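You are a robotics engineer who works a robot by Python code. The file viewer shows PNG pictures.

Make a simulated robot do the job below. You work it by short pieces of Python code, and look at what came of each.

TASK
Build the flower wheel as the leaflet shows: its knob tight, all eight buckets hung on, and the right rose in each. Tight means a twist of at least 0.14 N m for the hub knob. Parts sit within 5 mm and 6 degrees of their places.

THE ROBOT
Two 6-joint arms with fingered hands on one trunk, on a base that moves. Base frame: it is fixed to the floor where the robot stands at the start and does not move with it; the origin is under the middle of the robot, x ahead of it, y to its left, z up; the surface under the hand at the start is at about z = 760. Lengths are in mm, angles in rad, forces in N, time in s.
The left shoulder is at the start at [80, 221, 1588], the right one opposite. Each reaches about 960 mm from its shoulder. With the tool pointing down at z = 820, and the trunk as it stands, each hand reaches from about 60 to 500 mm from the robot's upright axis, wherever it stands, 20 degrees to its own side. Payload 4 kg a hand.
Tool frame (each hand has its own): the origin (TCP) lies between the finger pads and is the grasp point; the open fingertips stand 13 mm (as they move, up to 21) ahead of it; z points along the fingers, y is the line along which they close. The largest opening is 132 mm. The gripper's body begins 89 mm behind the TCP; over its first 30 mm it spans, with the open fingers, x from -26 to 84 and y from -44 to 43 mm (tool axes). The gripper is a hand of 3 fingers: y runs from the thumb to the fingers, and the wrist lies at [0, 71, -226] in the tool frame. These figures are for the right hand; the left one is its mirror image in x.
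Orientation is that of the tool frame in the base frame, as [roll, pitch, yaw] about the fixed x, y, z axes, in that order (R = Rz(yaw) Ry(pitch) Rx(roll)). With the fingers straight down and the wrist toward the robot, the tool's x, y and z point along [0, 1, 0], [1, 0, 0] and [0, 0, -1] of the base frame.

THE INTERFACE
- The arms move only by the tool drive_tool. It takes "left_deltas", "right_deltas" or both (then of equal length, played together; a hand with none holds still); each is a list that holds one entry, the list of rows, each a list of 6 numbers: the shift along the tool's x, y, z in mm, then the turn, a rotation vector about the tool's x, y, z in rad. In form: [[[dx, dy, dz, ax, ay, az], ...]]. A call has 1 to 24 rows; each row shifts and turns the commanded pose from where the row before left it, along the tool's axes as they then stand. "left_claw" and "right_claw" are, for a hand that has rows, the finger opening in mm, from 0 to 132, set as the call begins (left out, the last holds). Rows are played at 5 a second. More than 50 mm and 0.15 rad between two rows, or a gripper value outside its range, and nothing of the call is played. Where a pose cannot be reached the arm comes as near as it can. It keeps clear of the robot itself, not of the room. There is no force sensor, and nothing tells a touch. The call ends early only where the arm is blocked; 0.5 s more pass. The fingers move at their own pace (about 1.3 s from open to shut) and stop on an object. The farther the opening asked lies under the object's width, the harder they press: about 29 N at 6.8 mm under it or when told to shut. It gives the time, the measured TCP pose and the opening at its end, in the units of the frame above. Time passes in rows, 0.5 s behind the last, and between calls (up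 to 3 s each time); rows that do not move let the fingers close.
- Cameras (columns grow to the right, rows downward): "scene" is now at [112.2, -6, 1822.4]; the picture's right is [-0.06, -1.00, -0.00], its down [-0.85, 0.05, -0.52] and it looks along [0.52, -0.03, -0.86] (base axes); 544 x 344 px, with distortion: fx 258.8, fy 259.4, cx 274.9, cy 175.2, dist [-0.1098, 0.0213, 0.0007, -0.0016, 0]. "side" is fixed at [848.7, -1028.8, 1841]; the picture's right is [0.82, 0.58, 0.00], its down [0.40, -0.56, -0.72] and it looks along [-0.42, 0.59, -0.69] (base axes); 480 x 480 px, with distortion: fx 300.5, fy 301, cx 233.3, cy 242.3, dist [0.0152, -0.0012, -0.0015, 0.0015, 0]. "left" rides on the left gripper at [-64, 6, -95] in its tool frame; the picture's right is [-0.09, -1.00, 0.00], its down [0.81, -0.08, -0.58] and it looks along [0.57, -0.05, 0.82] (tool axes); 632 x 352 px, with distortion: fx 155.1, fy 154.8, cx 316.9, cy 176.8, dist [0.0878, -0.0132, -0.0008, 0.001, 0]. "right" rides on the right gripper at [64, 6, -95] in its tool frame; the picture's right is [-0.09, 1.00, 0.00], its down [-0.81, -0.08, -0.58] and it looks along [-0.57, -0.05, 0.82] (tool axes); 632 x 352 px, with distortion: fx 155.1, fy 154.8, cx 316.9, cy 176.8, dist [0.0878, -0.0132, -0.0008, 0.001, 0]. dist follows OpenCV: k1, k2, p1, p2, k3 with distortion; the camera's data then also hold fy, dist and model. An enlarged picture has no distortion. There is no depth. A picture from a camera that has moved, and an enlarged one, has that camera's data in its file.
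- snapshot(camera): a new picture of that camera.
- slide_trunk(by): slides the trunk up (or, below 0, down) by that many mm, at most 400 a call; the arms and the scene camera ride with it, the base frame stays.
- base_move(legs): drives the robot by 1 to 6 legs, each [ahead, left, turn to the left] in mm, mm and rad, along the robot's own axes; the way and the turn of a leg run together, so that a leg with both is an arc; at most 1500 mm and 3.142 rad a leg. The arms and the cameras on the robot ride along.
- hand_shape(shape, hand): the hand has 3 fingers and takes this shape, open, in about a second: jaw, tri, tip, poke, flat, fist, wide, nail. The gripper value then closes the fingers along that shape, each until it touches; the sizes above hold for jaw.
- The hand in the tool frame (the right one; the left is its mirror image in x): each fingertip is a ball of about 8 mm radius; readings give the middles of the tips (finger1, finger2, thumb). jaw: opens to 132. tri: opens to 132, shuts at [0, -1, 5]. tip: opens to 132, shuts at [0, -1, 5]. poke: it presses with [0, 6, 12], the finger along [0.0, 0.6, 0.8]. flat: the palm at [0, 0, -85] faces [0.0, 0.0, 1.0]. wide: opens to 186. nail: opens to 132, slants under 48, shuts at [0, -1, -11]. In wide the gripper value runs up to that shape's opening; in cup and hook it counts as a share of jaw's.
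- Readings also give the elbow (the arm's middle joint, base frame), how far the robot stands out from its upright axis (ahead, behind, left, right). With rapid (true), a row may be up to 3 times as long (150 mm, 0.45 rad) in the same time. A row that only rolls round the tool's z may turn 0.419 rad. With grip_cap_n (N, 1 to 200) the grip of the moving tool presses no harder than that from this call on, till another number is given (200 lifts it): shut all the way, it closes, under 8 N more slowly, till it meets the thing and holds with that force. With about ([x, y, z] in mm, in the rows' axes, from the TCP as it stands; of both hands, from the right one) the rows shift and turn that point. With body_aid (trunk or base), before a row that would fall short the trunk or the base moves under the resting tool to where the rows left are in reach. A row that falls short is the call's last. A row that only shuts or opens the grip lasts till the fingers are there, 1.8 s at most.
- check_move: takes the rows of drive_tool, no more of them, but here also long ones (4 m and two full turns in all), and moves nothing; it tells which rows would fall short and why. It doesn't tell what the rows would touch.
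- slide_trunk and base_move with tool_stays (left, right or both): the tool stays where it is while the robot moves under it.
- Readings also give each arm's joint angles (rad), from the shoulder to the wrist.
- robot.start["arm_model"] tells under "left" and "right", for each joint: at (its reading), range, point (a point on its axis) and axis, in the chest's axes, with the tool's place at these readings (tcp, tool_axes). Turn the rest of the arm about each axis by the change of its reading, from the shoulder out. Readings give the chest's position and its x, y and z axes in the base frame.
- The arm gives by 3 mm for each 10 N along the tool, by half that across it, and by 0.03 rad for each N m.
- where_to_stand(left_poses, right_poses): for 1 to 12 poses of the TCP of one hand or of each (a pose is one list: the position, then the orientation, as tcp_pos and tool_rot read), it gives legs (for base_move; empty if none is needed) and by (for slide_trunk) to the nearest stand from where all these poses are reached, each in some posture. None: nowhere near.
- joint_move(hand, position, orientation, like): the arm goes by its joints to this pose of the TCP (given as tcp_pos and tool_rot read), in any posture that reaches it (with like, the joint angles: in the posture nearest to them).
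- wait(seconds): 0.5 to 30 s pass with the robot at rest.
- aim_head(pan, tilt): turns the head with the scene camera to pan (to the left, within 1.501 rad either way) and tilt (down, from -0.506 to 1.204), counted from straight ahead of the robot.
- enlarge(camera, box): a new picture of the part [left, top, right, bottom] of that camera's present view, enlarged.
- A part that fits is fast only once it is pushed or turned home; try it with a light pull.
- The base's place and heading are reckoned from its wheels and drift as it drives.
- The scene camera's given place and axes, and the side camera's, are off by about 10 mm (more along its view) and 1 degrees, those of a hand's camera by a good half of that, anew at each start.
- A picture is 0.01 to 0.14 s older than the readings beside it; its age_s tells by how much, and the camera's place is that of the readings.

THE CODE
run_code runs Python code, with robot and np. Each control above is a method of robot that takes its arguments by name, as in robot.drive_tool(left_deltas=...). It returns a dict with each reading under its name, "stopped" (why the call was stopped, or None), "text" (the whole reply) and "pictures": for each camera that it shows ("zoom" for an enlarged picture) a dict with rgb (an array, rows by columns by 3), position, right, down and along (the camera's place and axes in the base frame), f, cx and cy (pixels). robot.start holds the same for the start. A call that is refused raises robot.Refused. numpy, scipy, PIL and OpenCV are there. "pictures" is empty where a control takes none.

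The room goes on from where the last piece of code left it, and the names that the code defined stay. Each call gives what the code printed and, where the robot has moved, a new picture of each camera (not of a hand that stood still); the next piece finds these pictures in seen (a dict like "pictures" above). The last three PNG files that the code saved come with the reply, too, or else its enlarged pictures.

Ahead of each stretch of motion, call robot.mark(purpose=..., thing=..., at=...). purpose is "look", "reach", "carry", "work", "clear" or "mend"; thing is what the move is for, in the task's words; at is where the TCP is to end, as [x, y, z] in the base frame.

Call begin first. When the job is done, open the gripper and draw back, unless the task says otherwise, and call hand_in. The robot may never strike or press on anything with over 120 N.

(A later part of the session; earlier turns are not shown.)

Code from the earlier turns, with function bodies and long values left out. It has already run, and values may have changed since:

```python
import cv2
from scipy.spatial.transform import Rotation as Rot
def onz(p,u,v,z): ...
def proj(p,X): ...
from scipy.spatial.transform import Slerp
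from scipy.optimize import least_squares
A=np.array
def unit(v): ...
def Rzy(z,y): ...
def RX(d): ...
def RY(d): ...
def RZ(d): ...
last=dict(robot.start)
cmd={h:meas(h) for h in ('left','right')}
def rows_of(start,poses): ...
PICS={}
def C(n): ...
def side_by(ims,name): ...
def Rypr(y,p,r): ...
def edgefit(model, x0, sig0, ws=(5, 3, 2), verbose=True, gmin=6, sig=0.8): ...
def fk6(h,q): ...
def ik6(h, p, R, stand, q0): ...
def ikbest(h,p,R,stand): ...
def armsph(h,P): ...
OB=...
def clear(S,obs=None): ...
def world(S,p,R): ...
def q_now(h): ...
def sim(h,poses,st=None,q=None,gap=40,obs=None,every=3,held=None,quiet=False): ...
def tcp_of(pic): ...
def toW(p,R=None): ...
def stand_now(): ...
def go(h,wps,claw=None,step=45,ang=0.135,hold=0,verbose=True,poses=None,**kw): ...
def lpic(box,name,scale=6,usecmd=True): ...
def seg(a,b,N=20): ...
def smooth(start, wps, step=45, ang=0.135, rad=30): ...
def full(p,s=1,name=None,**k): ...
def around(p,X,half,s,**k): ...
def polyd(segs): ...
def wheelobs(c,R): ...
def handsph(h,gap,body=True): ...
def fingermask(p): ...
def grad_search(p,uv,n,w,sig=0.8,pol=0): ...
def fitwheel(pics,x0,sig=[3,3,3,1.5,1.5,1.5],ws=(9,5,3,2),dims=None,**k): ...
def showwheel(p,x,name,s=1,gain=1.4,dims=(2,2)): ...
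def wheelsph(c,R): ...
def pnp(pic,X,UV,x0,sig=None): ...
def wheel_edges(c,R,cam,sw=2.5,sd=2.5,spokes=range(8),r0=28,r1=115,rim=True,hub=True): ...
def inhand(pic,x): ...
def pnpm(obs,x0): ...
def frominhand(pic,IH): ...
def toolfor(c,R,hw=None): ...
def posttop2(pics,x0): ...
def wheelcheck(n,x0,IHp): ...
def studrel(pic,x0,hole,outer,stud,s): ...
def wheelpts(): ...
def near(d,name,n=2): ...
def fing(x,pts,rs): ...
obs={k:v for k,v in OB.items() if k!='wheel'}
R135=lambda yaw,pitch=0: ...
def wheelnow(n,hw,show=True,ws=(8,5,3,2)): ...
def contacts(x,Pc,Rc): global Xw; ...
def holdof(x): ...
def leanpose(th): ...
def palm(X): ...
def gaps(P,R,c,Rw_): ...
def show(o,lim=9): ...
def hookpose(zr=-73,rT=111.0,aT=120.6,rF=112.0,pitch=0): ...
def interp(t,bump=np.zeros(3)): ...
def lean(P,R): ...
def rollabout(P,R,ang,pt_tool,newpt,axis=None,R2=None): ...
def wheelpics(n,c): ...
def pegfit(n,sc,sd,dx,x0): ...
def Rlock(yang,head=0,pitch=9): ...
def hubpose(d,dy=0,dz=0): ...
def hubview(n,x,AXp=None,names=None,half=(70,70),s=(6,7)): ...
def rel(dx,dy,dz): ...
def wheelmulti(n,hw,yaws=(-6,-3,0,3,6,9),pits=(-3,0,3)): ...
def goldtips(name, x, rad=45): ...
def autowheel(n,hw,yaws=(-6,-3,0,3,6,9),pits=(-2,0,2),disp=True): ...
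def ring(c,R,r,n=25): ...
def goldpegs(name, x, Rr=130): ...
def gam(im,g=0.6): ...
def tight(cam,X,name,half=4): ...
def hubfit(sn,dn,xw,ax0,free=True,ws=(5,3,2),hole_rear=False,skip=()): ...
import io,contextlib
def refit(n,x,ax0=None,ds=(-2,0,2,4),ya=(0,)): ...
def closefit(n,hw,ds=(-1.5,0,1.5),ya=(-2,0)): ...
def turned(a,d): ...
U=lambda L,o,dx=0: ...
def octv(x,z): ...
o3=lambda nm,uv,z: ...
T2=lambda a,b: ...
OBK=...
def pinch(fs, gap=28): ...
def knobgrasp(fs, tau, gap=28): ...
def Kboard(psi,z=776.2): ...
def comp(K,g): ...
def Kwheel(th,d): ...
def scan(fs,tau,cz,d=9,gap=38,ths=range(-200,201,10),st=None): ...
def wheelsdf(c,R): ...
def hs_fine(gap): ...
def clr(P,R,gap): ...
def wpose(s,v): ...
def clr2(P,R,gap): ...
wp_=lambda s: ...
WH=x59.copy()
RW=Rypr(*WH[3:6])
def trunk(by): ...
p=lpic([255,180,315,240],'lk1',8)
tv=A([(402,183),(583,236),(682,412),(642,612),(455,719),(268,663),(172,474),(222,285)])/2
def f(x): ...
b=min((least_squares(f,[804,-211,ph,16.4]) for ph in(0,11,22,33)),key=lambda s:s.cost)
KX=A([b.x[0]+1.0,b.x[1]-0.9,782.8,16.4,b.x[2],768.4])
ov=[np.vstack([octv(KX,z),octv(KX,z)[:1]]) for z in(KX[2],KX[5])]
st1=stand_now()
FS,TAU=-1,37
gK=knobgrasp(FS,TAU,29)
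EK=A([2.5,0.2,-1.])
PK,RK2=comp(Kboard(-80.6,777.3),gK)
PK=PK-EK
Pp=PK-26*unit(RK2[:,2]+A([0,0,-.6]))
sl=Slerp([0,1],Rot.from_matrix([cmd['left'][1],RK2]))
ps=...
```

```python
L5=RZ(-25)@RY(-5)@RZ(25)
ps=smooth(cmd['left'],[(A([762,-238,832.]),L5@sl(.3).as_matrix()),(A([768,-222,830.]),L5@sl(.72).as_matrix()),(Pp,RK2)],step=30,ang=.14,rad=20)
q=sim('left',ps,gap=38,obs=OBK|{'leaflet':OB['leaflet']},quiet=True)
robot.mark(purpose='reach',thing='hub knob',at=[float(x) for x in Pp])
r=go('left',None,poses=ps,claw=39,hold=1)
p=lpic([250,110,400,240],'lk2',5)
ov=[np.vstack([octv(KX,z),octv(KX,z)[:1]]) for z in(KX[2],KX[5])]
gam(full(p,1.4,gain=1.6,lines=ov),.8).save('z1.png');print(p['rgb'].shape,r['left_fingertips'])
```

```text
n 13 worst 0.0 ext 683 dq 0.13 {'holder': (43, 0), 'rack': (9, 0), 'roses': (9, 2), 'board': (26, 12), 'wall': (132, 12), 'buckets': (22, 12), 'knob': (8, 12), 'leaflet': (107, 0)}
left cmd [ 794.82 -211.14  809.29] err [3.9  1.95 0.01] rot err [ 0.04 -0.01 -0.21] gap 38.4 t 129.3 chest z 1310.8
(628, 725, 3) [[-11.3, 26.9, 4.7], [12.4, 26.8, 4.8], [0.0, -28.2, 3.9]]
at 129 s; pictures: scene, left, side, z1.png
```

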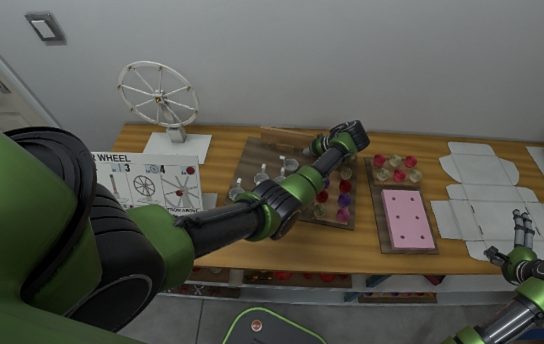

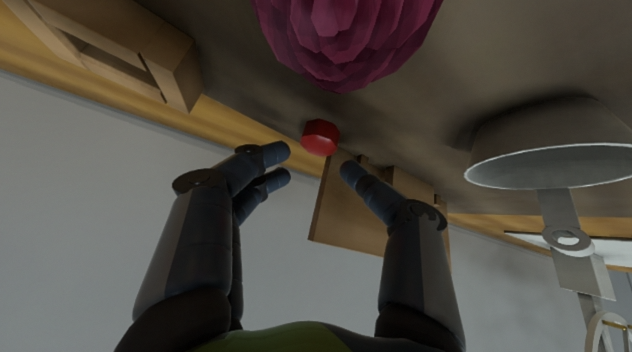

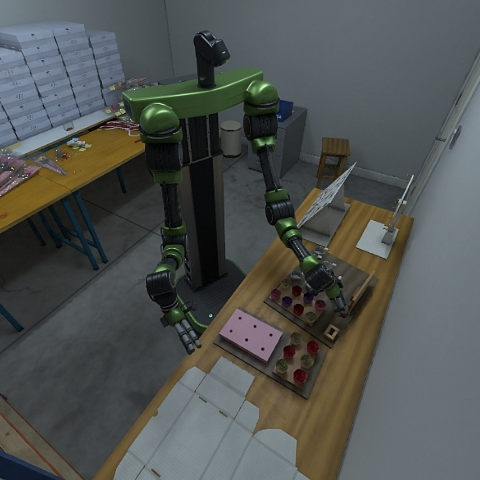

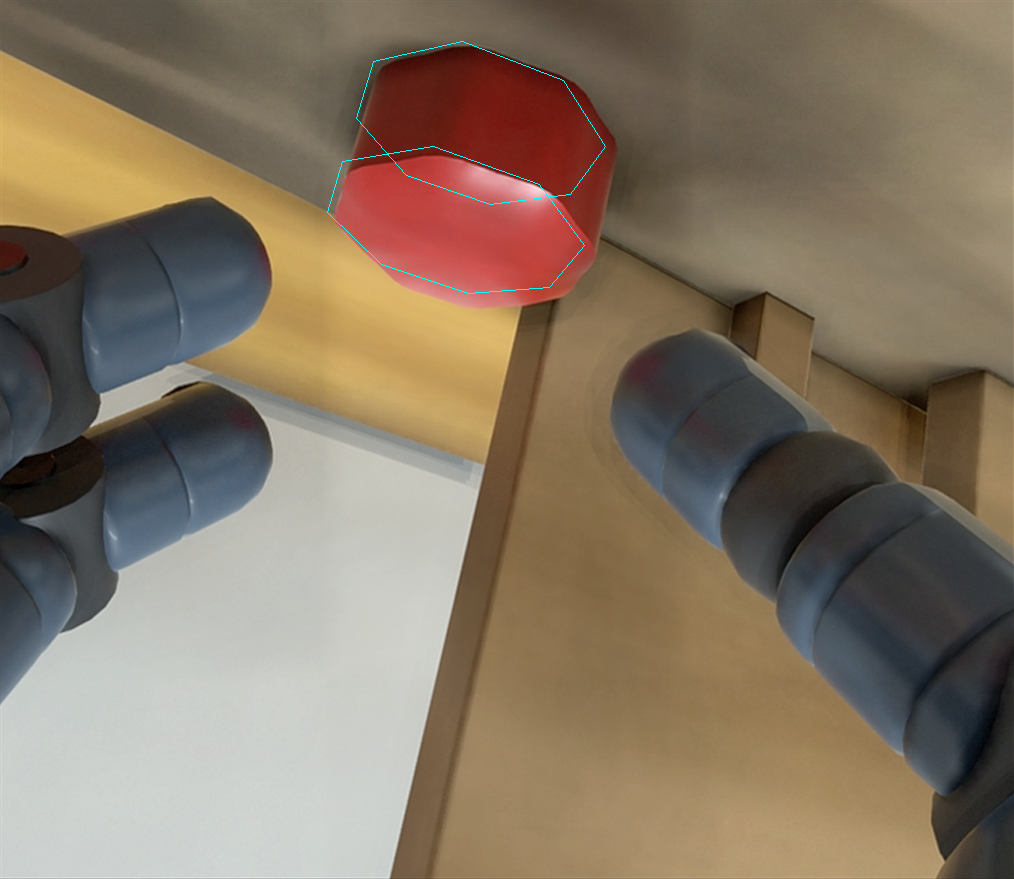

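```python
tight('side',A([803,-211,790.]),'kd3')
Pc,Rc=cmd['left'];tips=A(r['left_fingertips'])
Pf,Rf=tcp_of(PICS['lk2']) ;Pf,Rf=toW(Pf,Rf) if True else 0
print('fused-cmd',Pf-Pc)
def ball(c,r,cam): 
    d=unit(c-C(cam)['position']);u=unit(np.cross(d,[0,0,1]));v=np.cross(d,u);return A([c+r*(u*np.cos(a)+v*np.sin(a)) for a in np.linspace(0,2*np.pi,30)])
off=A([2.5,0.5,-0.5])
gam(full(PICS['kd3'],2,gain=1.5,lines=ov+[ball(Pc+off+Rc@t,8,'kd3') for t in tips]),.7).save('z1.png')
c2=C('lk2');dist=np.linalg.norm(A([KX[0],KX[1],776])-c2['position']);dv=(c2['right']*9+c2['down']*8)/1.4*dist/c2['f'];print(dv,dist,c2['along'])
```

```text
fused-cmd [3.21 1.05 0.01]
[-0.25  1.37  0.69] 140.5584793539417 [ 0.89  0.32 -0.32]
at 129 s; pictures: z1.png
```

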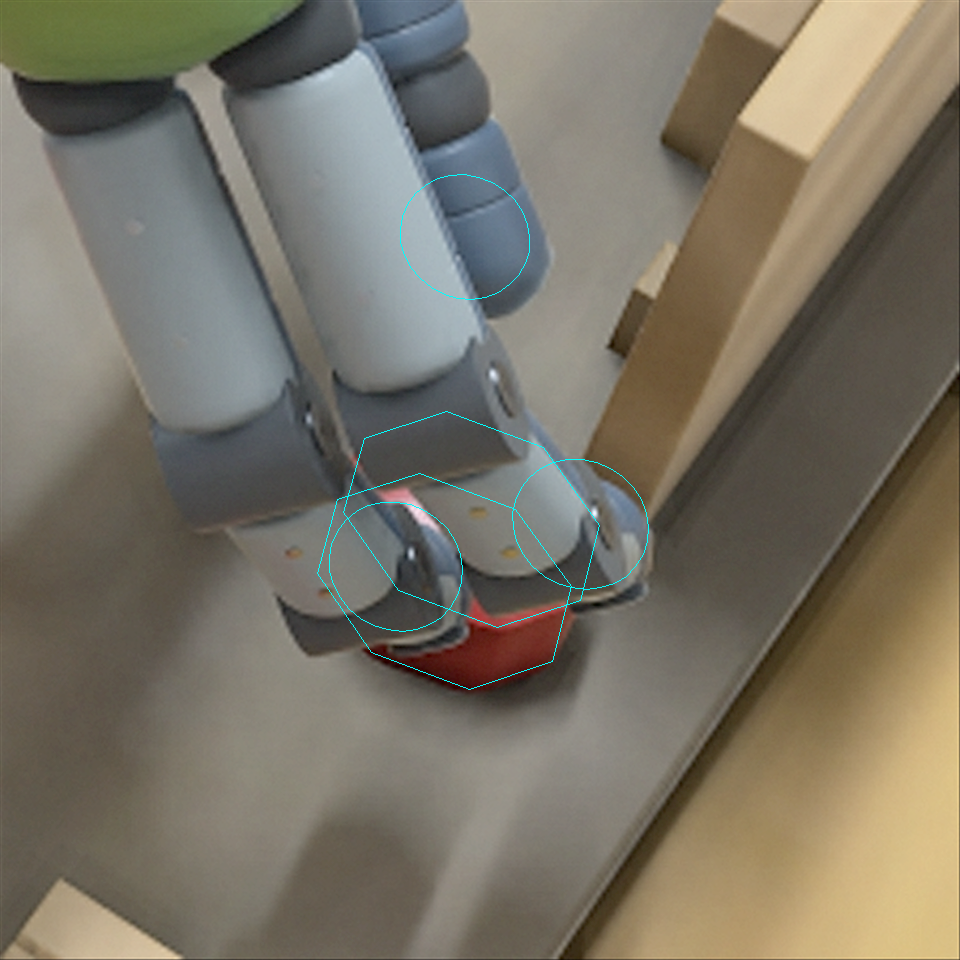

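```python
EK=A([3.5,-0.4,-1.2]);PK,RK2=comp(Kboard(-80.6,777.3),gK);PK=PK-EK
robot.mark(purpose='reach',thing='hub knob',at=[float(x) for x in PK])
Pc=cmd['left'][0]
r=go('left',None,poses=[(Pc+(PK-Pc)*t,RK2) for t in(.45,.8,1.)],hold=1)
r=go('left',None,poses=[(PK,RK2)],claw=24,hold=1,grip_cap_n=12)
p=lpic([250,110,400,240],'lk3',5)
gam(full(p,1.4,gain=1.6,lines=ov),.8).save('z1.png');print(p['rgb'].shape,r['left_fingertips'])
tight('side',A([803,-211,790.]),'kd4');gam(full(PICS['kd4'],1.6,gain=1.5,lines=ov),.7).save('z2.png')
```

```text
left cmd [ 804.01 -209.22  785.6 ] err [3.01 2.08 1.9 ] rot err [ 0.24 -0.1  -0.23] gap 39.0 t 130.4 chest z 1310.5
left cmd [ 804.01 -209.22  785.6 ] err [4.42 3.37 0.9 ] rot err [-0.2  -0.07 -0.15] gap 24.9 t 132.1 chest z 1310.2
(628, 725, 3) [[-11.7, 22.8, 6.4], [12.2, 12.8, 3.8], [0.5, -20.1, 3.3]]
at 132 s; pictures: scene, left, side, z1.png, z2.png
```

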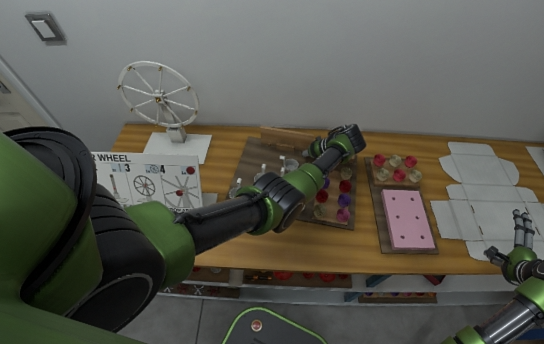

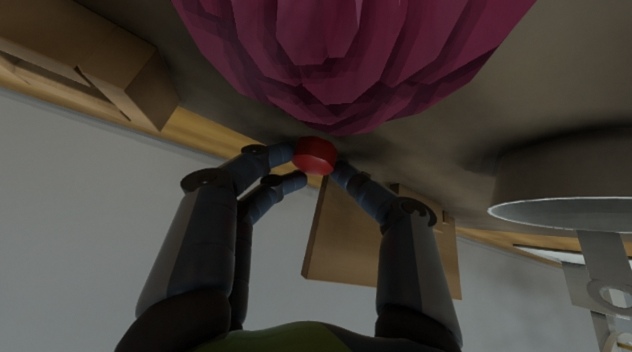

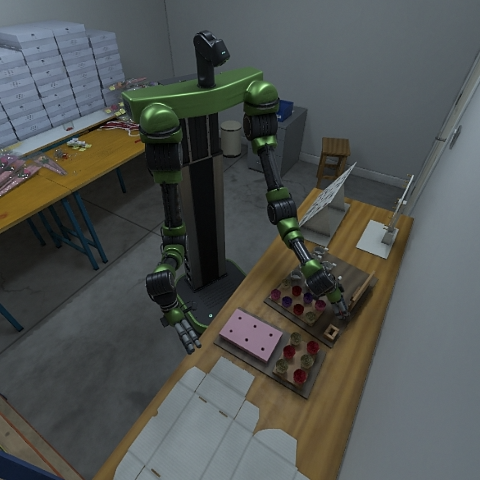

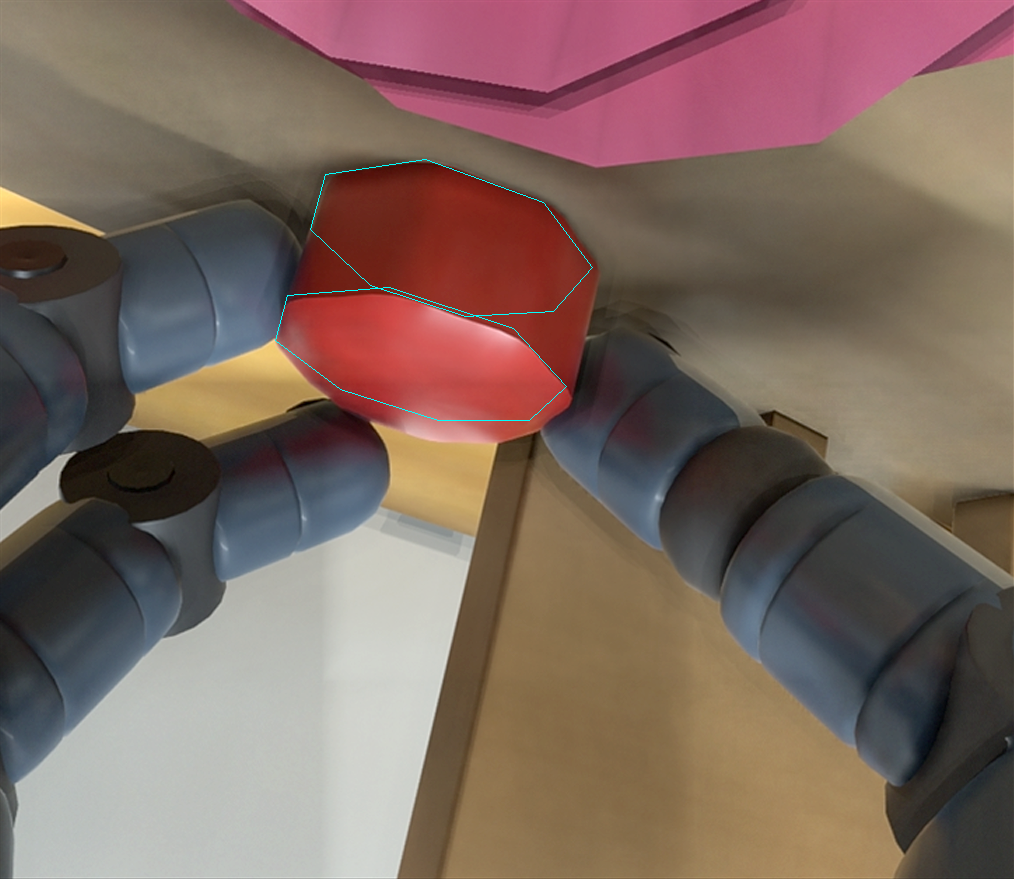

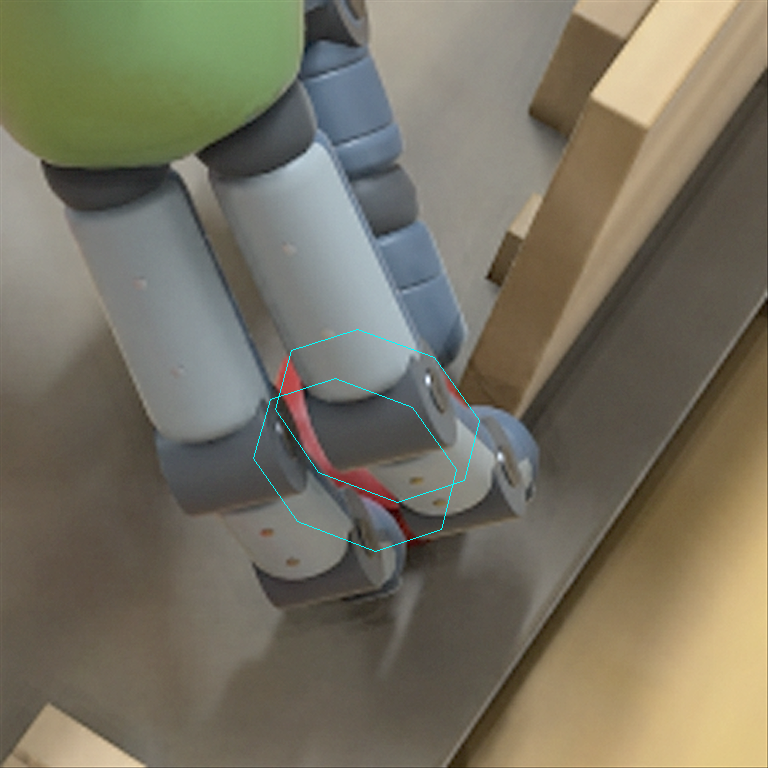

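```python
robot.mark(purpose='carry',thing='hub knob',at=[float(x) for x in PK+[0,0,175]])
r=trunk(175);print(r['left_fingertips'],r['left_finger_gap'])
p=lpic([280,125,350,190],'lk4',8)
gam(full(p,1.8,gain=1.6),.8).save('z1.png');print(p['rgb'].shape)
```

```text
trunk 1310.2 -> 1483.3 err [ 3.92  2.78 -0.4 ] [ 0.02 -0.09 -0.19] t 134.8
[[-12.2, 22.2, 5.2], [11.5, 18.5, 4.2], [0.2, -22.4, 4.1]] 25.6
(514, 552, 3)
at 135 s; pictures: scene, right, left, side, z1.png
```

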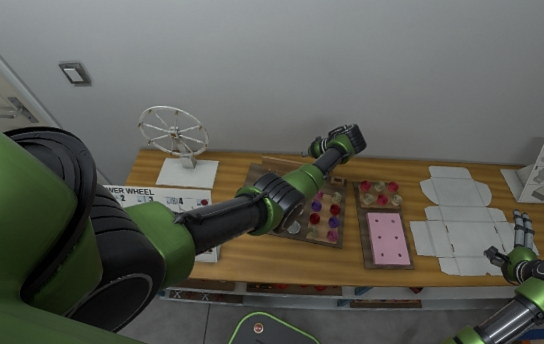

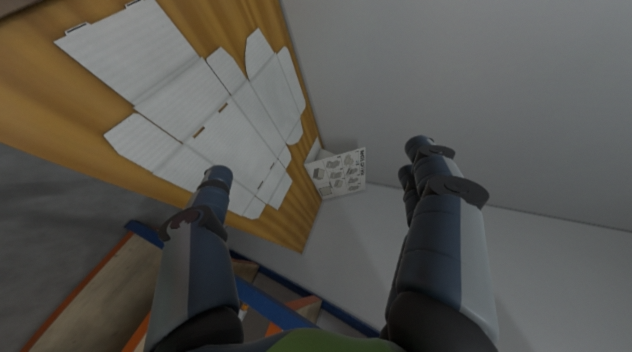

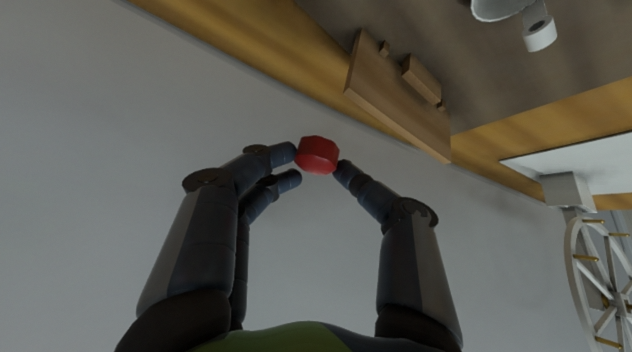

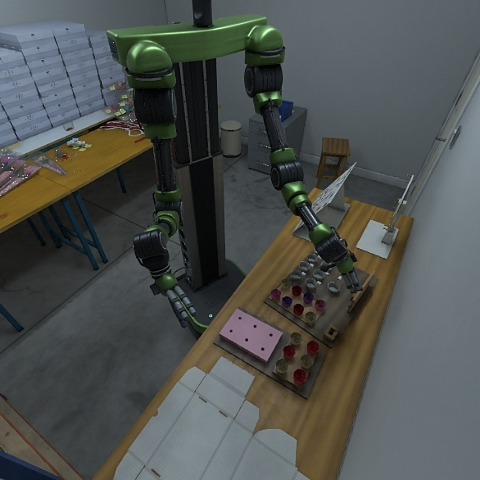

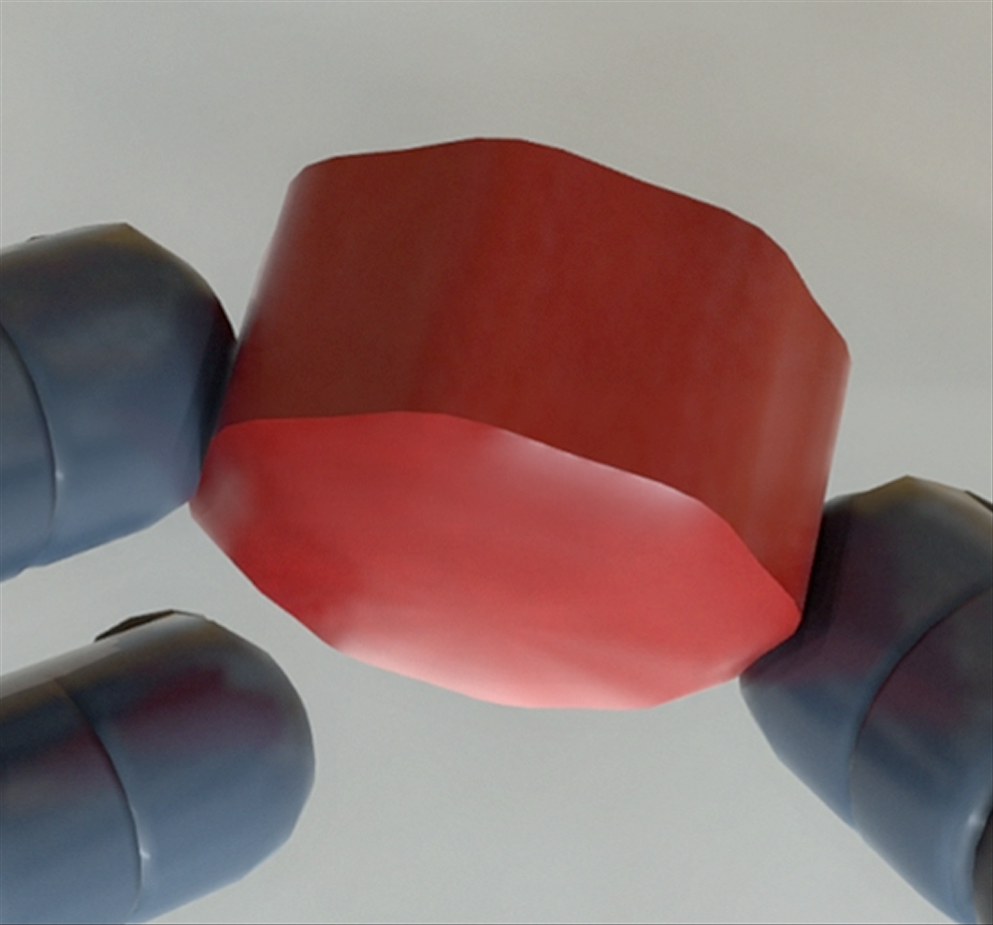

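```python
def toolcam(name):
    # camera of a left picture in the tool frame
    c=C(name);P,R=toW(*tcp_of(PICS[name]));return P,R
def kcurve(a0,a1,h,n=40,r0=15.9,dr=.55):
    a=np.radians(np.linspace(a0,a1,n));r=r0+dr*np.cos(8*a);return np.c_[r*np.cos(a),r*np.sin(a),np.full(n,-h)]
# knob frame: origin at the middle of its hole face, z out of that face (toward the hub), lobes at 0,45..
def knobfit(name,k0,sig=[2,2,2,6,6,10],ws=(25,12,6,3),H=14.4,disp='z1.png',sc=1.6,far=True):
    P,R=toolcam(name);o=C(name)['position'];c0,R0_=P+R@k0[0],R@k0[1]
    def pose(x): return c0+R0_@x[:3],R0_@Rot.from_rotvec(np.radians(x[3:6])).as_matrix()
    v=R0_.T@(o-c0);az=np.degrees(np.arctan2(v[1],v[0]))
    def m(x):
        c,Q=pose(x);W=lambda X:c+X@Q.T;E=[W(kcurve(az-72,az+72,0,r0=x[6])),W(kcurve(az-75,az+75,x[7],r0=x[6]))]
        if far: E+=[W(kcurve(az+95,az+130,x[7],10,r0=x[6])),W(kcurve(az-130,az-95,x[7],10,r0=x[6]))]
        return [(name,e) for e in E]
    x=edgefit(m,[0,0,0,0,0,0,15.9,H],sig+[.02,.1],ws=ws,gmin=1.5,sig=1.5)
    c,Q=pose(x);k=(R.T@(c-P),R.T@Q)
    if disp: gam(full(PICS[name],sc,gain=1.6,lines=[e for _,e in m(x)]),.8).save(disp)
    return k
P,R=toolcam('lk3');kw=(A([KX[0],KX[1],KX[5]]),Rzy([0,0,-1],[np.cos(np.radians(KX[4])),np.sin(np.radians(KX[4])),0]))
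k0=(R.T@(kw[0]-P),R.T@kw[1]);k0=(k0[0]+[0,-2.2,0],k0[1])
k4=knobfit('lk4',k0);print(k4[0],k4[1][:,2],k0[0],k0[1][:,2])
t=A(r['left_fingertips']);print('tips in knob frame',((t-k4[0])@k4[1]).round(1))
```

```text
[-0.24 -0.7  -0.16  0.11 -0.13  1.1  15.91 14.93] med 0.47 inl 83 / 100 sd [0.1  0.17 0.11 0.1  0.07 0.2  0.02 0.04]
[-13.87  -2.28  12.39] [-0.58 -0.17  0.8 ] [-13.41  -2.13  12.97] [-0.58 -0.17  0.8 ]
tips in knob frame [[-20.6  10.6 -10.8]
 [ -5.   22.4 -24.8]
 [ 22.1  -7.3 -11.4]]
at 135 s; pictures: z1.png
```

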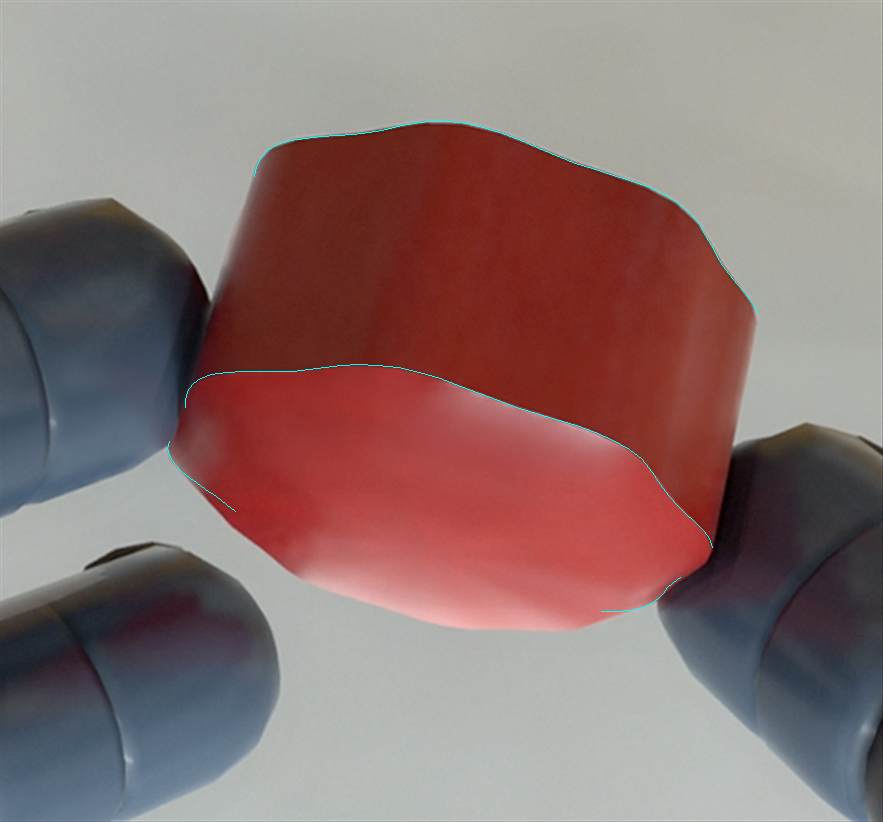

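```python
def kframe(k,t):
    z=k[1][:,2];y=unit(t[0]-t[2]);return k[0],Rzy(z,y)
kf=kframe(k4,t);AXr=WH[:3].copy();WO=wheelobs(AXr,RW);WS=wheelsdf(AXr,RW);OBW={'leaflet':OB['leaflet'],'wheel':WS}
def tooljig(th,d,kf,off=(0,0)):
    # hole face d before the hub's face
    Q=RW@RX(th)@Rzy([1,0,0],[0,0,1]);R=Q@kf[1].T;return AXr+RW@[-9-d,off[0],off[1]]-R@kf[0],R
st2=stand_now()
for d in(20,12,0):
    o=[]
    for th in range(-130,1,10):
        P,R=tooljig(th,d,kf);q,e,Pj=ikbest('left',P,R,st2);cl=clear(np.vstack([armsph('left',Pj),world(handsph('left',28),P,R)]),OBW)
        o.append((th,round(cl['leaflet']),round(cl['wheel']),round(np.linalg.norm(Pj[4]-Pj[1])),round(e)))
    print(d,o)
```

```text
20 [(-130, -19, 23, 698, 0), (-120, -4, 23, 679, 0), (-110, 12, 23, 660, 0), (-100, 25, 23, 641, 0), (-90, 36, 23, 623, 0), (-80, 44, 23, 607, 0), (-70, 48, 23, 593, 0), (-60, 48, 23, 581, 0), (-50, 46, 23, 573, 0), (-40, 40, 23, 569, 0), (-30, 29, 23, 569, 0), (-20, 16, 23, 572, 0), (-10, 0, 23, 580, 0), (0, -18, 23, 591, 0)]
12 [(-130, -14, 15, 703, 0), (-120, 1, 15, 684, 0), (-110, 15, 15, 665, 0), (-100, 27, 15, 646, 0), (-90, 37, 16, 628, 0), (-80, 44, 15, 612, 0), (-70, 48, 15, 598, 0), (-60, 48, 15, 587, 0), (-50, 45, 15, 579, 0), (-40, 39, 15, 574, 0), (-30, 30, 15, 574, 0), (-20, 17, 15, 578, 0), (-10, 2, 15, 585, 0), (0, -16, 16, 596, 0)]
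0 [(-130, -7, 3, 709, 0), (-120, 5, 3, 691, 0), (-110, 18, 3, 672, 0), (-100, 30, 4, 653, 0), (-90, 39, 4, 636, 0), (-80, 46, 4, 620, 0), (-70, 49, 4, 606, 0), (-60, 49, 3, 595, 0), (-50, 46, 3, 587, 0), (-40, 40, 3, 583, 0), (-30, 30, 3, 582, 0), (-20, 18, 3, 586, 0), (-10, 3, 4, 593, 0), (0, -14, 4, 604, 0)]
at 135 s; pictures: none, as the robot has not moved
```

```python
EW=A([2.0,0.3,-1.0])
Pa,Ra=tooljig(-108,21,kf);Pa=Pa-EW;print(Pa,Ra.round(2),np.degrees(Rot.from_matrix(cmd['left'][1].T@Ra).magnitude()))
sl=Slerp([0,1],Rot.from_matrix([cmd['left'][1],Ra]))
ps=smooth(cmd['left'],[(A([765,60,1010.]),sl(.5).as_matrix()),(Pa+[-18,-45,6],sl(.93).as_matrix()),(Pa,Ra,22)],step=40,ang=.13,rad=35)
ob2=dict(obs);ob2['wheel']=WS;ob2['rack']=OBK['rack']
q=sim('left',ps,gap=28,obs=ob2,every=2,held=A([[-8,0,4,19.]]))
print(robot.check_move(left_deltas=[rows_of(cmd['left'],ps)])['text'])
```

```text
[757.9  337.92 988.78] [[-0.57 -0.19  0.8 ]
 [-0.5   0.85 -0.15]
 [-0.65 -0.49 -0.58]] 172.25700201446125
0 [ 801. -187.  965.] q [-0.27  0.64  0.87 -0.84 -1.69 -0.44] e 0.0 ext 682 lf 244
2 [ 794. -142.  973.] q [-0.24  0.49  1.1  -1.01 -1.62 -0.7 ] e 0.0 ext 652 lf 221
4 [788. -97. 981.] q [-0.2   0.35  1.28 -1.16 -1.48 -0.92] e 0.0 ext 620 lf 197
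6 [781. -52. 989.] q [-0.13  0.21  1.44 -1.27 -1.28 -1.1 ] e 0.0 ext 589 lf 174
8 [775.  -7. 998.] q [-0.04  0.09  1.57 -1.35 -1.02 -1.26] e 0.0 ext 561 lf 124
10 [ 768.   38. 1006.] q [ 0.1  -0.02  1.67 -1.4  -0.71 -1.39] e 0.0 ext 538 lf 92
12 [ 763.   83. 1009.] q [ 0.27 -0.09  1.72 -1.49 -0.35 -1.47] e 0.0 ext 526 lf 54
14 [ 758.  128. 1006.] q [ 0.48 -0.11  1.71 -0.83  0.06 -2.28] e 0.0 ext 528 lf 8
16 [ 753.  173. 1003.] q [ 0.69 -0.08  1.66 -1.41  0.45 -1.86] e 0.0 ext 540 lf 2
18 [ 748.  218. 1000.] q [ 0.87 -0.    1.57 -1.49  0.82 -1.94] e 0.0 ext 560 lf -1
20 [743. 263. 997.] q [ 1.01  0.11  1.45 -1.57  1.14 -2.07] e 0.0 ext 587 lf 0
22 [748. 311. 992.] q [ 1.1   0.28  1.25 -1.65  1.41 -2.25] e 0.0 ext 626 lf 7
23 [758. 338. 989.] q [ 1.13  0.4   1.08 -1.7   1.51 -2.37] e 0.0 ext 654 lf 15
n 24 worst 0.0 ext 682 dq 0.89 {'leaflet': (-1, 18), 'leafstand': (102, 17), 'table': (166, 0), 'wall': (128, 0), 'post': (3, 23), 'buckets': (128, 2), 'wheel': (14, 23), 'rack': (79, 0)}
left hand would fall short: row 15, 16, 17, 18, 19, 20, 21, 22, 23, 24 (row 15: the arm can't take that pose from this posture; short by 10.0 mm and 0.052 rad; another posture of the arm reaches the last pose; with body_aid the robot looks for a place from which the rows are in reach)
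left fingertips at the last pose, as now bent (base frame): [[764.0, 368.0, 983.0], [750.0, 353.0, 970.0], [765.0, 325.0, 998.0]]
at 135 s; pictures: scene, side
```

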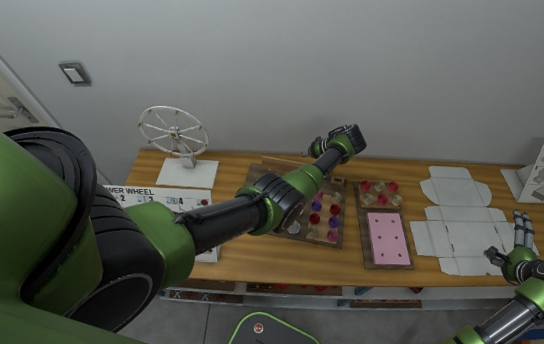

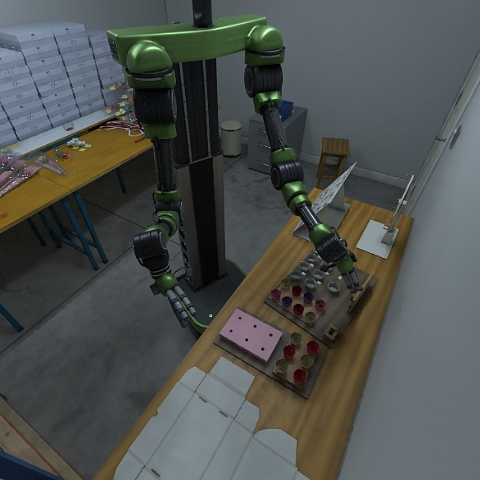

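```python
def jori(qa,qb,t,st):
    a,B,P,X=fk6('left',qa+(qb-qa)*t);return RZ(st[3])@B
def jpath(start,end,vias,qa=None,qb=None,st=None,step=42,ang=.135,rad=35,endstep=None,tt=None,n=8):
    # positions along a rounded polyline, orientations as the joints would give them
    st=st or stand_now();qa=ik6('left',*start,st,q_now('left'))[0] if qa is None else qa;qb=ikbest('left',*end,st)[0] if qb is None else qb
    Pp=A([start[0]]+list(vias)+[end[0]],float);L=np.r_[0,np.cumsum(np.linalg.norm(np.diff(Pp,axis=0),axis=1))];L/=L[-1]
    T=np.unique(np.r_[L,np.linspace(0,1,n+1)])[1:];T=T[np.r_[np.diff(T)>.02,True]];tt=tt or (lambda t:t)
    w=[(A([np.interp(t,L,Pp[:,k]) for k in range(3)]),jori(qa,qb,tt(t),st)) for t in T[:-1]]+[end]
    return smooth(start,w,step,ang,rad)
ps=jpath(cmd['left'],(Pa,Ra),[A([775,40,1010.]),Pa+[-14,-40,8]])
q=sim('left',ps,gap=28,obs=ob2,every=3,held=A([[-8,0,4,19.]]))
print(len(ps),robot.check_move(left_deltas=[rows_of(cmd['left'],ps[1::2]+[ps[-1]])])['text'])
```

```text
0 [ 801. -187.  965.] q [-0.23  0.67  0.87 -0.65 -1.74 -0.3 ] e 0.0 ext 683 lf 241
3 [ 794. -121.  978.] q [-0.08  0.56  1.16 -0.4  -1.89 -0.2 ] e 0.0 ext 642 lf 193
6 [786. -56. 991.] q [ 0.1   0.48  1.34 -0.13 -1.99 -0.03] e 0.0 ext 609 lf 145
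7 [784. -34. 995.] q [ 0.15  0.46  1.39 -0.04 -2.01  0.04] e 1.5 ext 599 lf 132
8 [ 781.  -13. 1000.] q [ 0.22  0.44  1.43  0.06 -2.01  0.12] e 6.3 ext 591 lf 120
9 [ 779.    8. 1004.] q [ 0.28  0.43  1.47  0.15 -2.01  0.19] e 8.9 ext 584 lf 110
10 [ 776.   30. 1008.] q [ 0.34  0.41  1.5   0.24 -2.01  0.27] e 9.0 ext 577 lf 102
11 [ 774.   51. 1009.] q [ 0.4   0.4   1.52  0.34 -2.01  0.34] e 5.1 ext 573 lf 96
12 [ 771.   73. 1008.] q [ 0.47  0.38  1.53  0.43 -2.    0.41] e 0.0 ext 571 lf 93
15 [ 763.  138. 1005.] q [ 0.66  0.34  1.52  0.69 -1.91  0.58] e 0.0 ext 572 lf 88
18 [ 755.  204. 1002.] q [ 0.85  0.32  1.46  0.93 -1.79  0.71] e 0.0 ext 585 lf 83
21 [747. 271. 998.] q [ 1.02  0.33  1.35  1.17 -1.66  0.79] e 0.0 ext 608 lf 61
24 [758. 338. 989.] q [ 1.13  0.4   1.08  1.44 -1.51  0.77] e 0.0 ext 654 lf 15
n 25 worst 9.0 ext 683 dq 0.12 {'leaflet': (15, 24), 'leafstand': (115, 24), 'table': (167, 0), 'wall': (124, 2), 'post': (3, 24), 'buckets': (132, 2), 'wheel': (14, 24), 'rack': (80, 0)}
25 every row is in reach
left fingertips at the last pose, as now bent (base frame): [[764.0, 368.0, 983.0], [750.0, 353.0, 970.0], [765.0, 325.0, 998.0]]
at 135 s; pictures: scene, side
```

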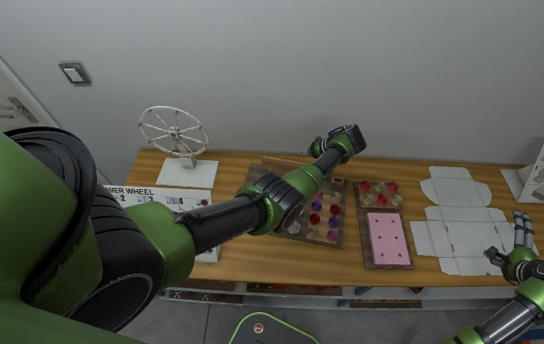

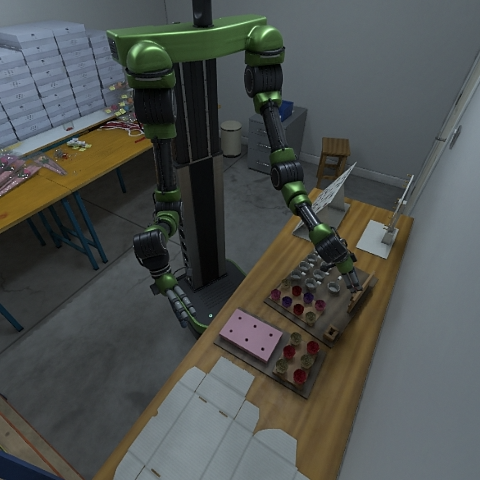

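```python
BUMP=np.zeros(6)
def jori(qa,qb,t,st):
    a,B,P,X=fk6('left',qa+(qb-qa)*t+BUMP*np.sin(np.pi*t));return RZ(st[3])@B
BUMP=A([0,0,0,0,.2,0.])
ps=jpath(cmd['left'],(Pa,Ra),[A([775,40,1010.]),Pa+[-14,-40,8]],ang=.142);BUMP=np.zeros(6)
q=sim('left',ps,gap=28,obs=ob2,quiet=True,held=A([[-8,0,4,19.]]))
robot.mark(purpose='carry',thing='hub knob',at=[float(x) for x in Pa])
r=go('left',None,poses=ps,hold=1);print(r['left_fingertips'])
p=lpic([270,90,370,190],'lk5',6);k5=knobfit('lk5',k4,sc=1.4);print(k5[0],k5[1][:,2])
tight('side',AXr+[-22,0,0],'td60');tight('scene',AXr+[-22,0,0],'ts60')
side_by([gam(around('ts60',AXr+[-22,0,0],130,2.5,gain=1.3),.8),gam(around('td60',AXr+[-25,0,0],130,2.5,gain=1.3),.7)],'z2.png')
```

```text
n 24 worst 0.0 ext 677 dq 0.16 {'leaflet': (15, 23), 'leafstand': (115, 23), 'table': (167, 0), 'wall': (124, 0), 'post': (3, 23), 'buckets': (132, 2), 'wheel': (14, 23), 'rack': (80, 0)}
left cmd [757.9  337.92 988.78] err [1.75 3.7  0.92] rot err [0.08 0.09 0.25] gap 25.6 t 142.5 chest z 1483.4
[[-12.2, 22.2, 5.2], [11.5, 18.5, 4.2], [0.2, -22.4, 4.1]]
[ 0.02  0.1   0.27 -0.25  0.08  0.71 15.9  14.99] med 0.37 inl 85 / 100 sd [0.12 0.19 0.13 0.12 0.09 0.28 0.02 0.05]
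[-13.96  -2.29  12.67] [-0.58 -0.17  0.8 ]
(np.float64(136.0), np.float64(37.0), np.float64(396.0), np.float64(297.0))
(np.float64(93.0), np.float64(110.0), np.float64(353.0), np.float64(370.0))
at 142 s; pictures: scene, left, side, z1.png, z2.png
```

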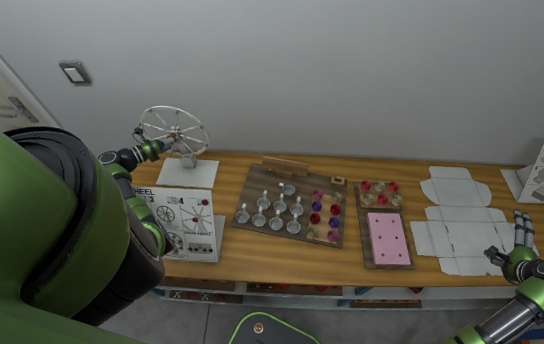

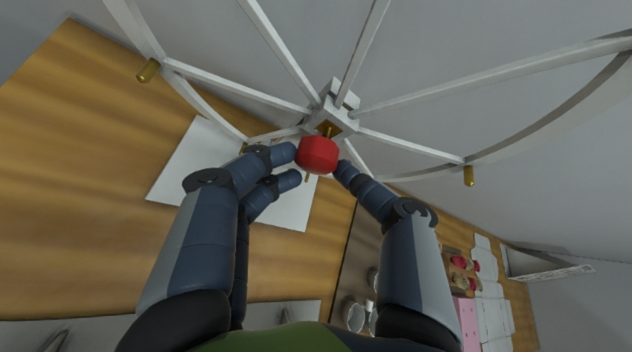

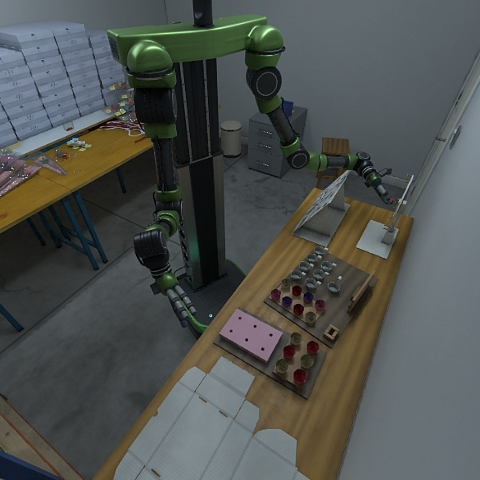

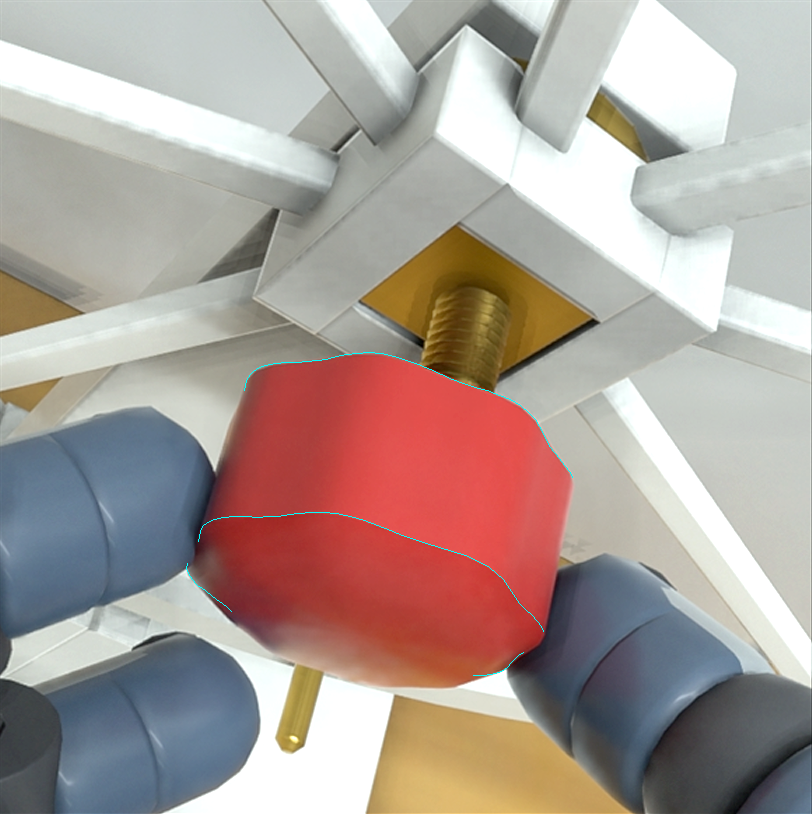

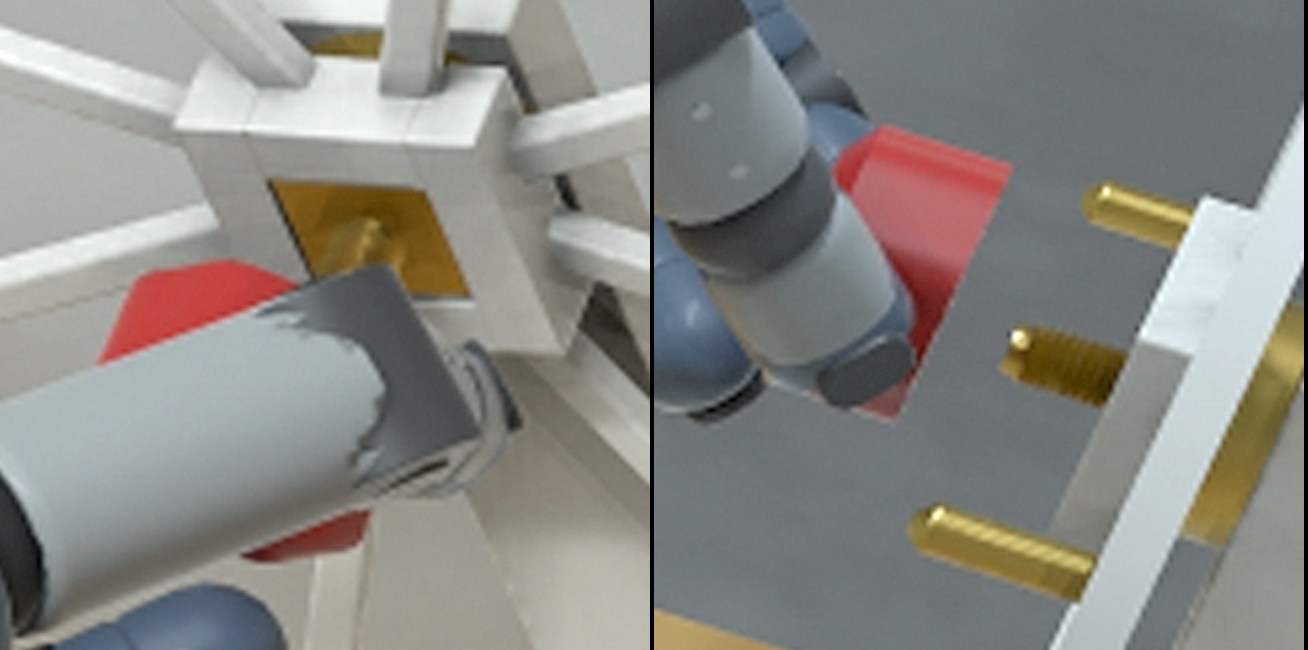

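```python
p=lpic([130,20,500,260],'lw5',3)
def hubin(name,x0,occ=None,ws=(14,7,3,2),sig=[5,5,5,.6,.6,.6],disp=None):
    cam=C(name)['position']
    def m(x):
        c,R=A(x[:3]),Rypr(*x[3:6]);W=lambda v:c+A(v)@R.T;E=[]
        for k in range(4):
            Q=RX(90*k);E+=[W(seg([-9,-15,17.05],[-9,15,17.05],14)@Q.T),W(seg([-9,-7.5,9.04],[-9,7.5,9.04],8)@Q.T)]
        E+=wheel_edges(c,R,cam,2.5,2.5,r0=26,r1=110,rim=False,hub=False)
        return [(name,e) for e in E]
    x=edgefit(m,x0,sig,ws=ws,gmin=3,sig=1.)
    if disp: gam(full(PICS[name],disp[1],gain=1.2,lines=[e for _,e in m(x)]),.9).save(disp[0])
    return x
def handmask(name,extra=()):
    p=PICS[name];P,R=toolcam(name);t=A(last['left_fingertips']);gap=t[0,1]-t[2,1]-16.6
    S=world(np.vstack([handsph('left',gap,False),[[0,0,-122,40]]]+[A([e]) for e in extra]),P,R);c=C(name);m=np.zeros(p['rgb'].shape[:2],np.uint8)
    for s in S:
        d=s[:3]-c['position'];z=d@c['along']
        if z<s[3]*1.2: continue
        u=unit(np.cross(d,[.3,.5,.8]));v=unit(np.cross(d,u));uv=proj(c,A([s[:3]+(s[3]+2.5)*(u*np.cos(a)+v*np.sin(a)) for a in np.linspace(0,6.28,20)]))
        if np.abs(uv).max()<2e4: cv2.fillPoly(m,[uv.astype(np.int32)],1)
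    p['mask']=m>0
handmask('lw5',[np.r_[k5[0]-k5[1][:,2]*8,16]])
xh=hubin('lw5',WH+[0,-2,-2,0,0,0],disp=('z1.png',1.0))
P,R=toolcam('lw5');kc,kz=P+R@k5[0],R@k5[1][:,2];Rh=Rypr(*xh[3:6])
print('knob face in hub frame',Rh.T@(kc-xh[:3]),'axis',Rh.T@kz)
```

```text
[807.3  339.63 990.91   1.88   0.14   0.24] med 0.54 inl 178 / 344 sd [0.24 0.15 0.25 0.06 0.05 0.05]
knob face in hub frame [-29.16   4.81   1.22] axis [ 1. -0. -0.]
at 142 s; pictures: z1.png
```

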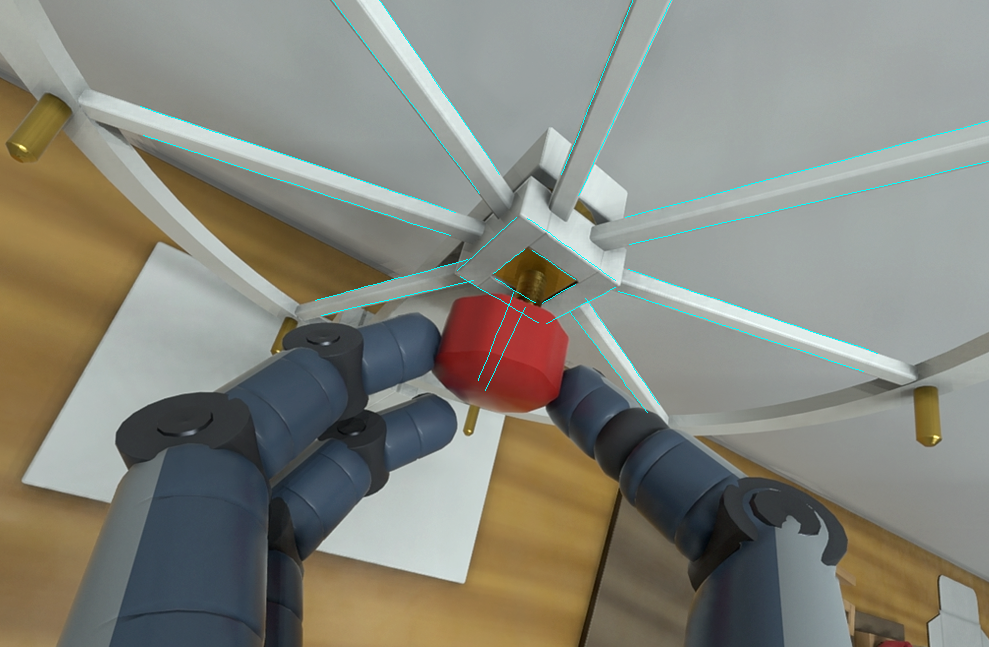

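```python
def s2(u,v): return A([93+(u-654)/2.5,110+v/2.5])
cS=C('td60');obsK=(s2(1013,165)+s2(893,421))/2;obsT=(s2(1000,370)+s2(1016,330))/2
rel_=Rh.T@(kc-xh[:3]);pk=proj(cS,A([AXr+RW@rel_]))[0];pt=proj(cS,A([AXr+RW@[-21,0,0]]))[0]
J=np.stack([proj(cS,A([AXr+RW@(rel_+e)]))[0]-pk for e in np.eye(3)],1)
res=(obsK-pk)-(obsT-pt);print('knob res',obsK-pk,'tip res',obsT-pt,J.round(2))
ray=Rh.T@unit(kc-C('lw5')['position']);print('ray',ray,'along-ray px/mm',J@ray)
W_=np.linalg.inv(np.eye(3)*.3**2+np.outer(ray,ray)*1.5**2);dl=np.linalg.solve(W_+J.T@J/1.2**2,J.T@res/1.2**2);print('corr',dl,'->',rel_+dl)
```

```text
knob res [-0.66  1.65] tip res [-1.7   4.28] [[ 3.46  0.8   1.2 ]
 [ 1.09 -1.64 -2.71]]
ray [ 0.49 -0.4  -0.78] along-ray px/mm [0.43 3.29]
corr [-0.19  0.33  0.61] -> [-29.35   5.14   1.83]
at 142 s; pictures: none, as the robot has not moved
```

```python
def relW(d): return (cmd['left'][0]+RW@A(d,float),cmd['left'][1])
ps=[relW([1.5,-3.2,-1.1]),relW([3.5,-5.1,-1.7]),relW([5,-5.1,-1.7])]
robot.mark(purpose='carry',thing='hub knob',at=[float(x) for x in ps[-1][0]])
r=go('left',None,poses=ps,hold=1)
def knobrel(n,kprev,xh0,disp=True):
    lpic([270,100,370,190],'lk%d'%n,6)
    with contextlib.redirect_stdout(io.StringIO()): k=knobfit('lk%d'%n,kprev,sc=1.3,ws=(16,8,4,3),disp='z1.png' if disp else None)
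    lpic([130,20,500,260],'lw%d'%n,3);handmask('lw%d'%n,[np.r_[k[0]-k[1][:,2]*8,16]])
    xh=hubin('lw%d'%n,xh0,disp=('z3.png',.8) if disp else None);P,R=toolcam('lw%d'%n);Rh=Rypr(*xh[3:6]);rel_=Rh.T@(P+R@k[0]-xh[:3]);Q=Rh.T@R@k[1]
    print('knob in tool',k[0],'face in hub frame',rel_,'axis',Q[:,2].round(3),'spin %.1f'%np.degrees(np.arctan2(Q[2,0],Q[1,0])))
    tight('side',AXr+[-22,0,0],'td%d'%n)
    if disp:
        with contextlib.redirect_stdout(io.StringIO()): gam(around('td%d'%n,AXr+[-20,0,0],90,4,gain=1.3,lines=[seg(AXr+RW@[-45,0,0],AXr+RW@[-9,0,0],2),ring(AXr+RW@rel_,RW,16.2)]),.7).save('z2.png')
    return k,xh,rel_
k6,xh6,rel6=knobrel(61,k5,xh)
```

```text
left cmd [763.05 332.96 987.09] err [1.87 2.82 0.91] rot err [0.08 0.09 0.25] gap 25.6 t 143.4 chest z 1483.4
[806.6  341.13 992.28   1.84   0.24   0.15] med 0.46 inl 162 / 344 sd [0.21 0.11 0.23 0.06 0.05 0.07]
knob in tool [-13.96  -2.29  12.58] face in hub frame [-23.82  -2.51  -2.01] axis [ 1. -0. -0.] spin -174.5
at 143 s; pictures: scene, left, side, z1.png, z3.png, z2.png
```

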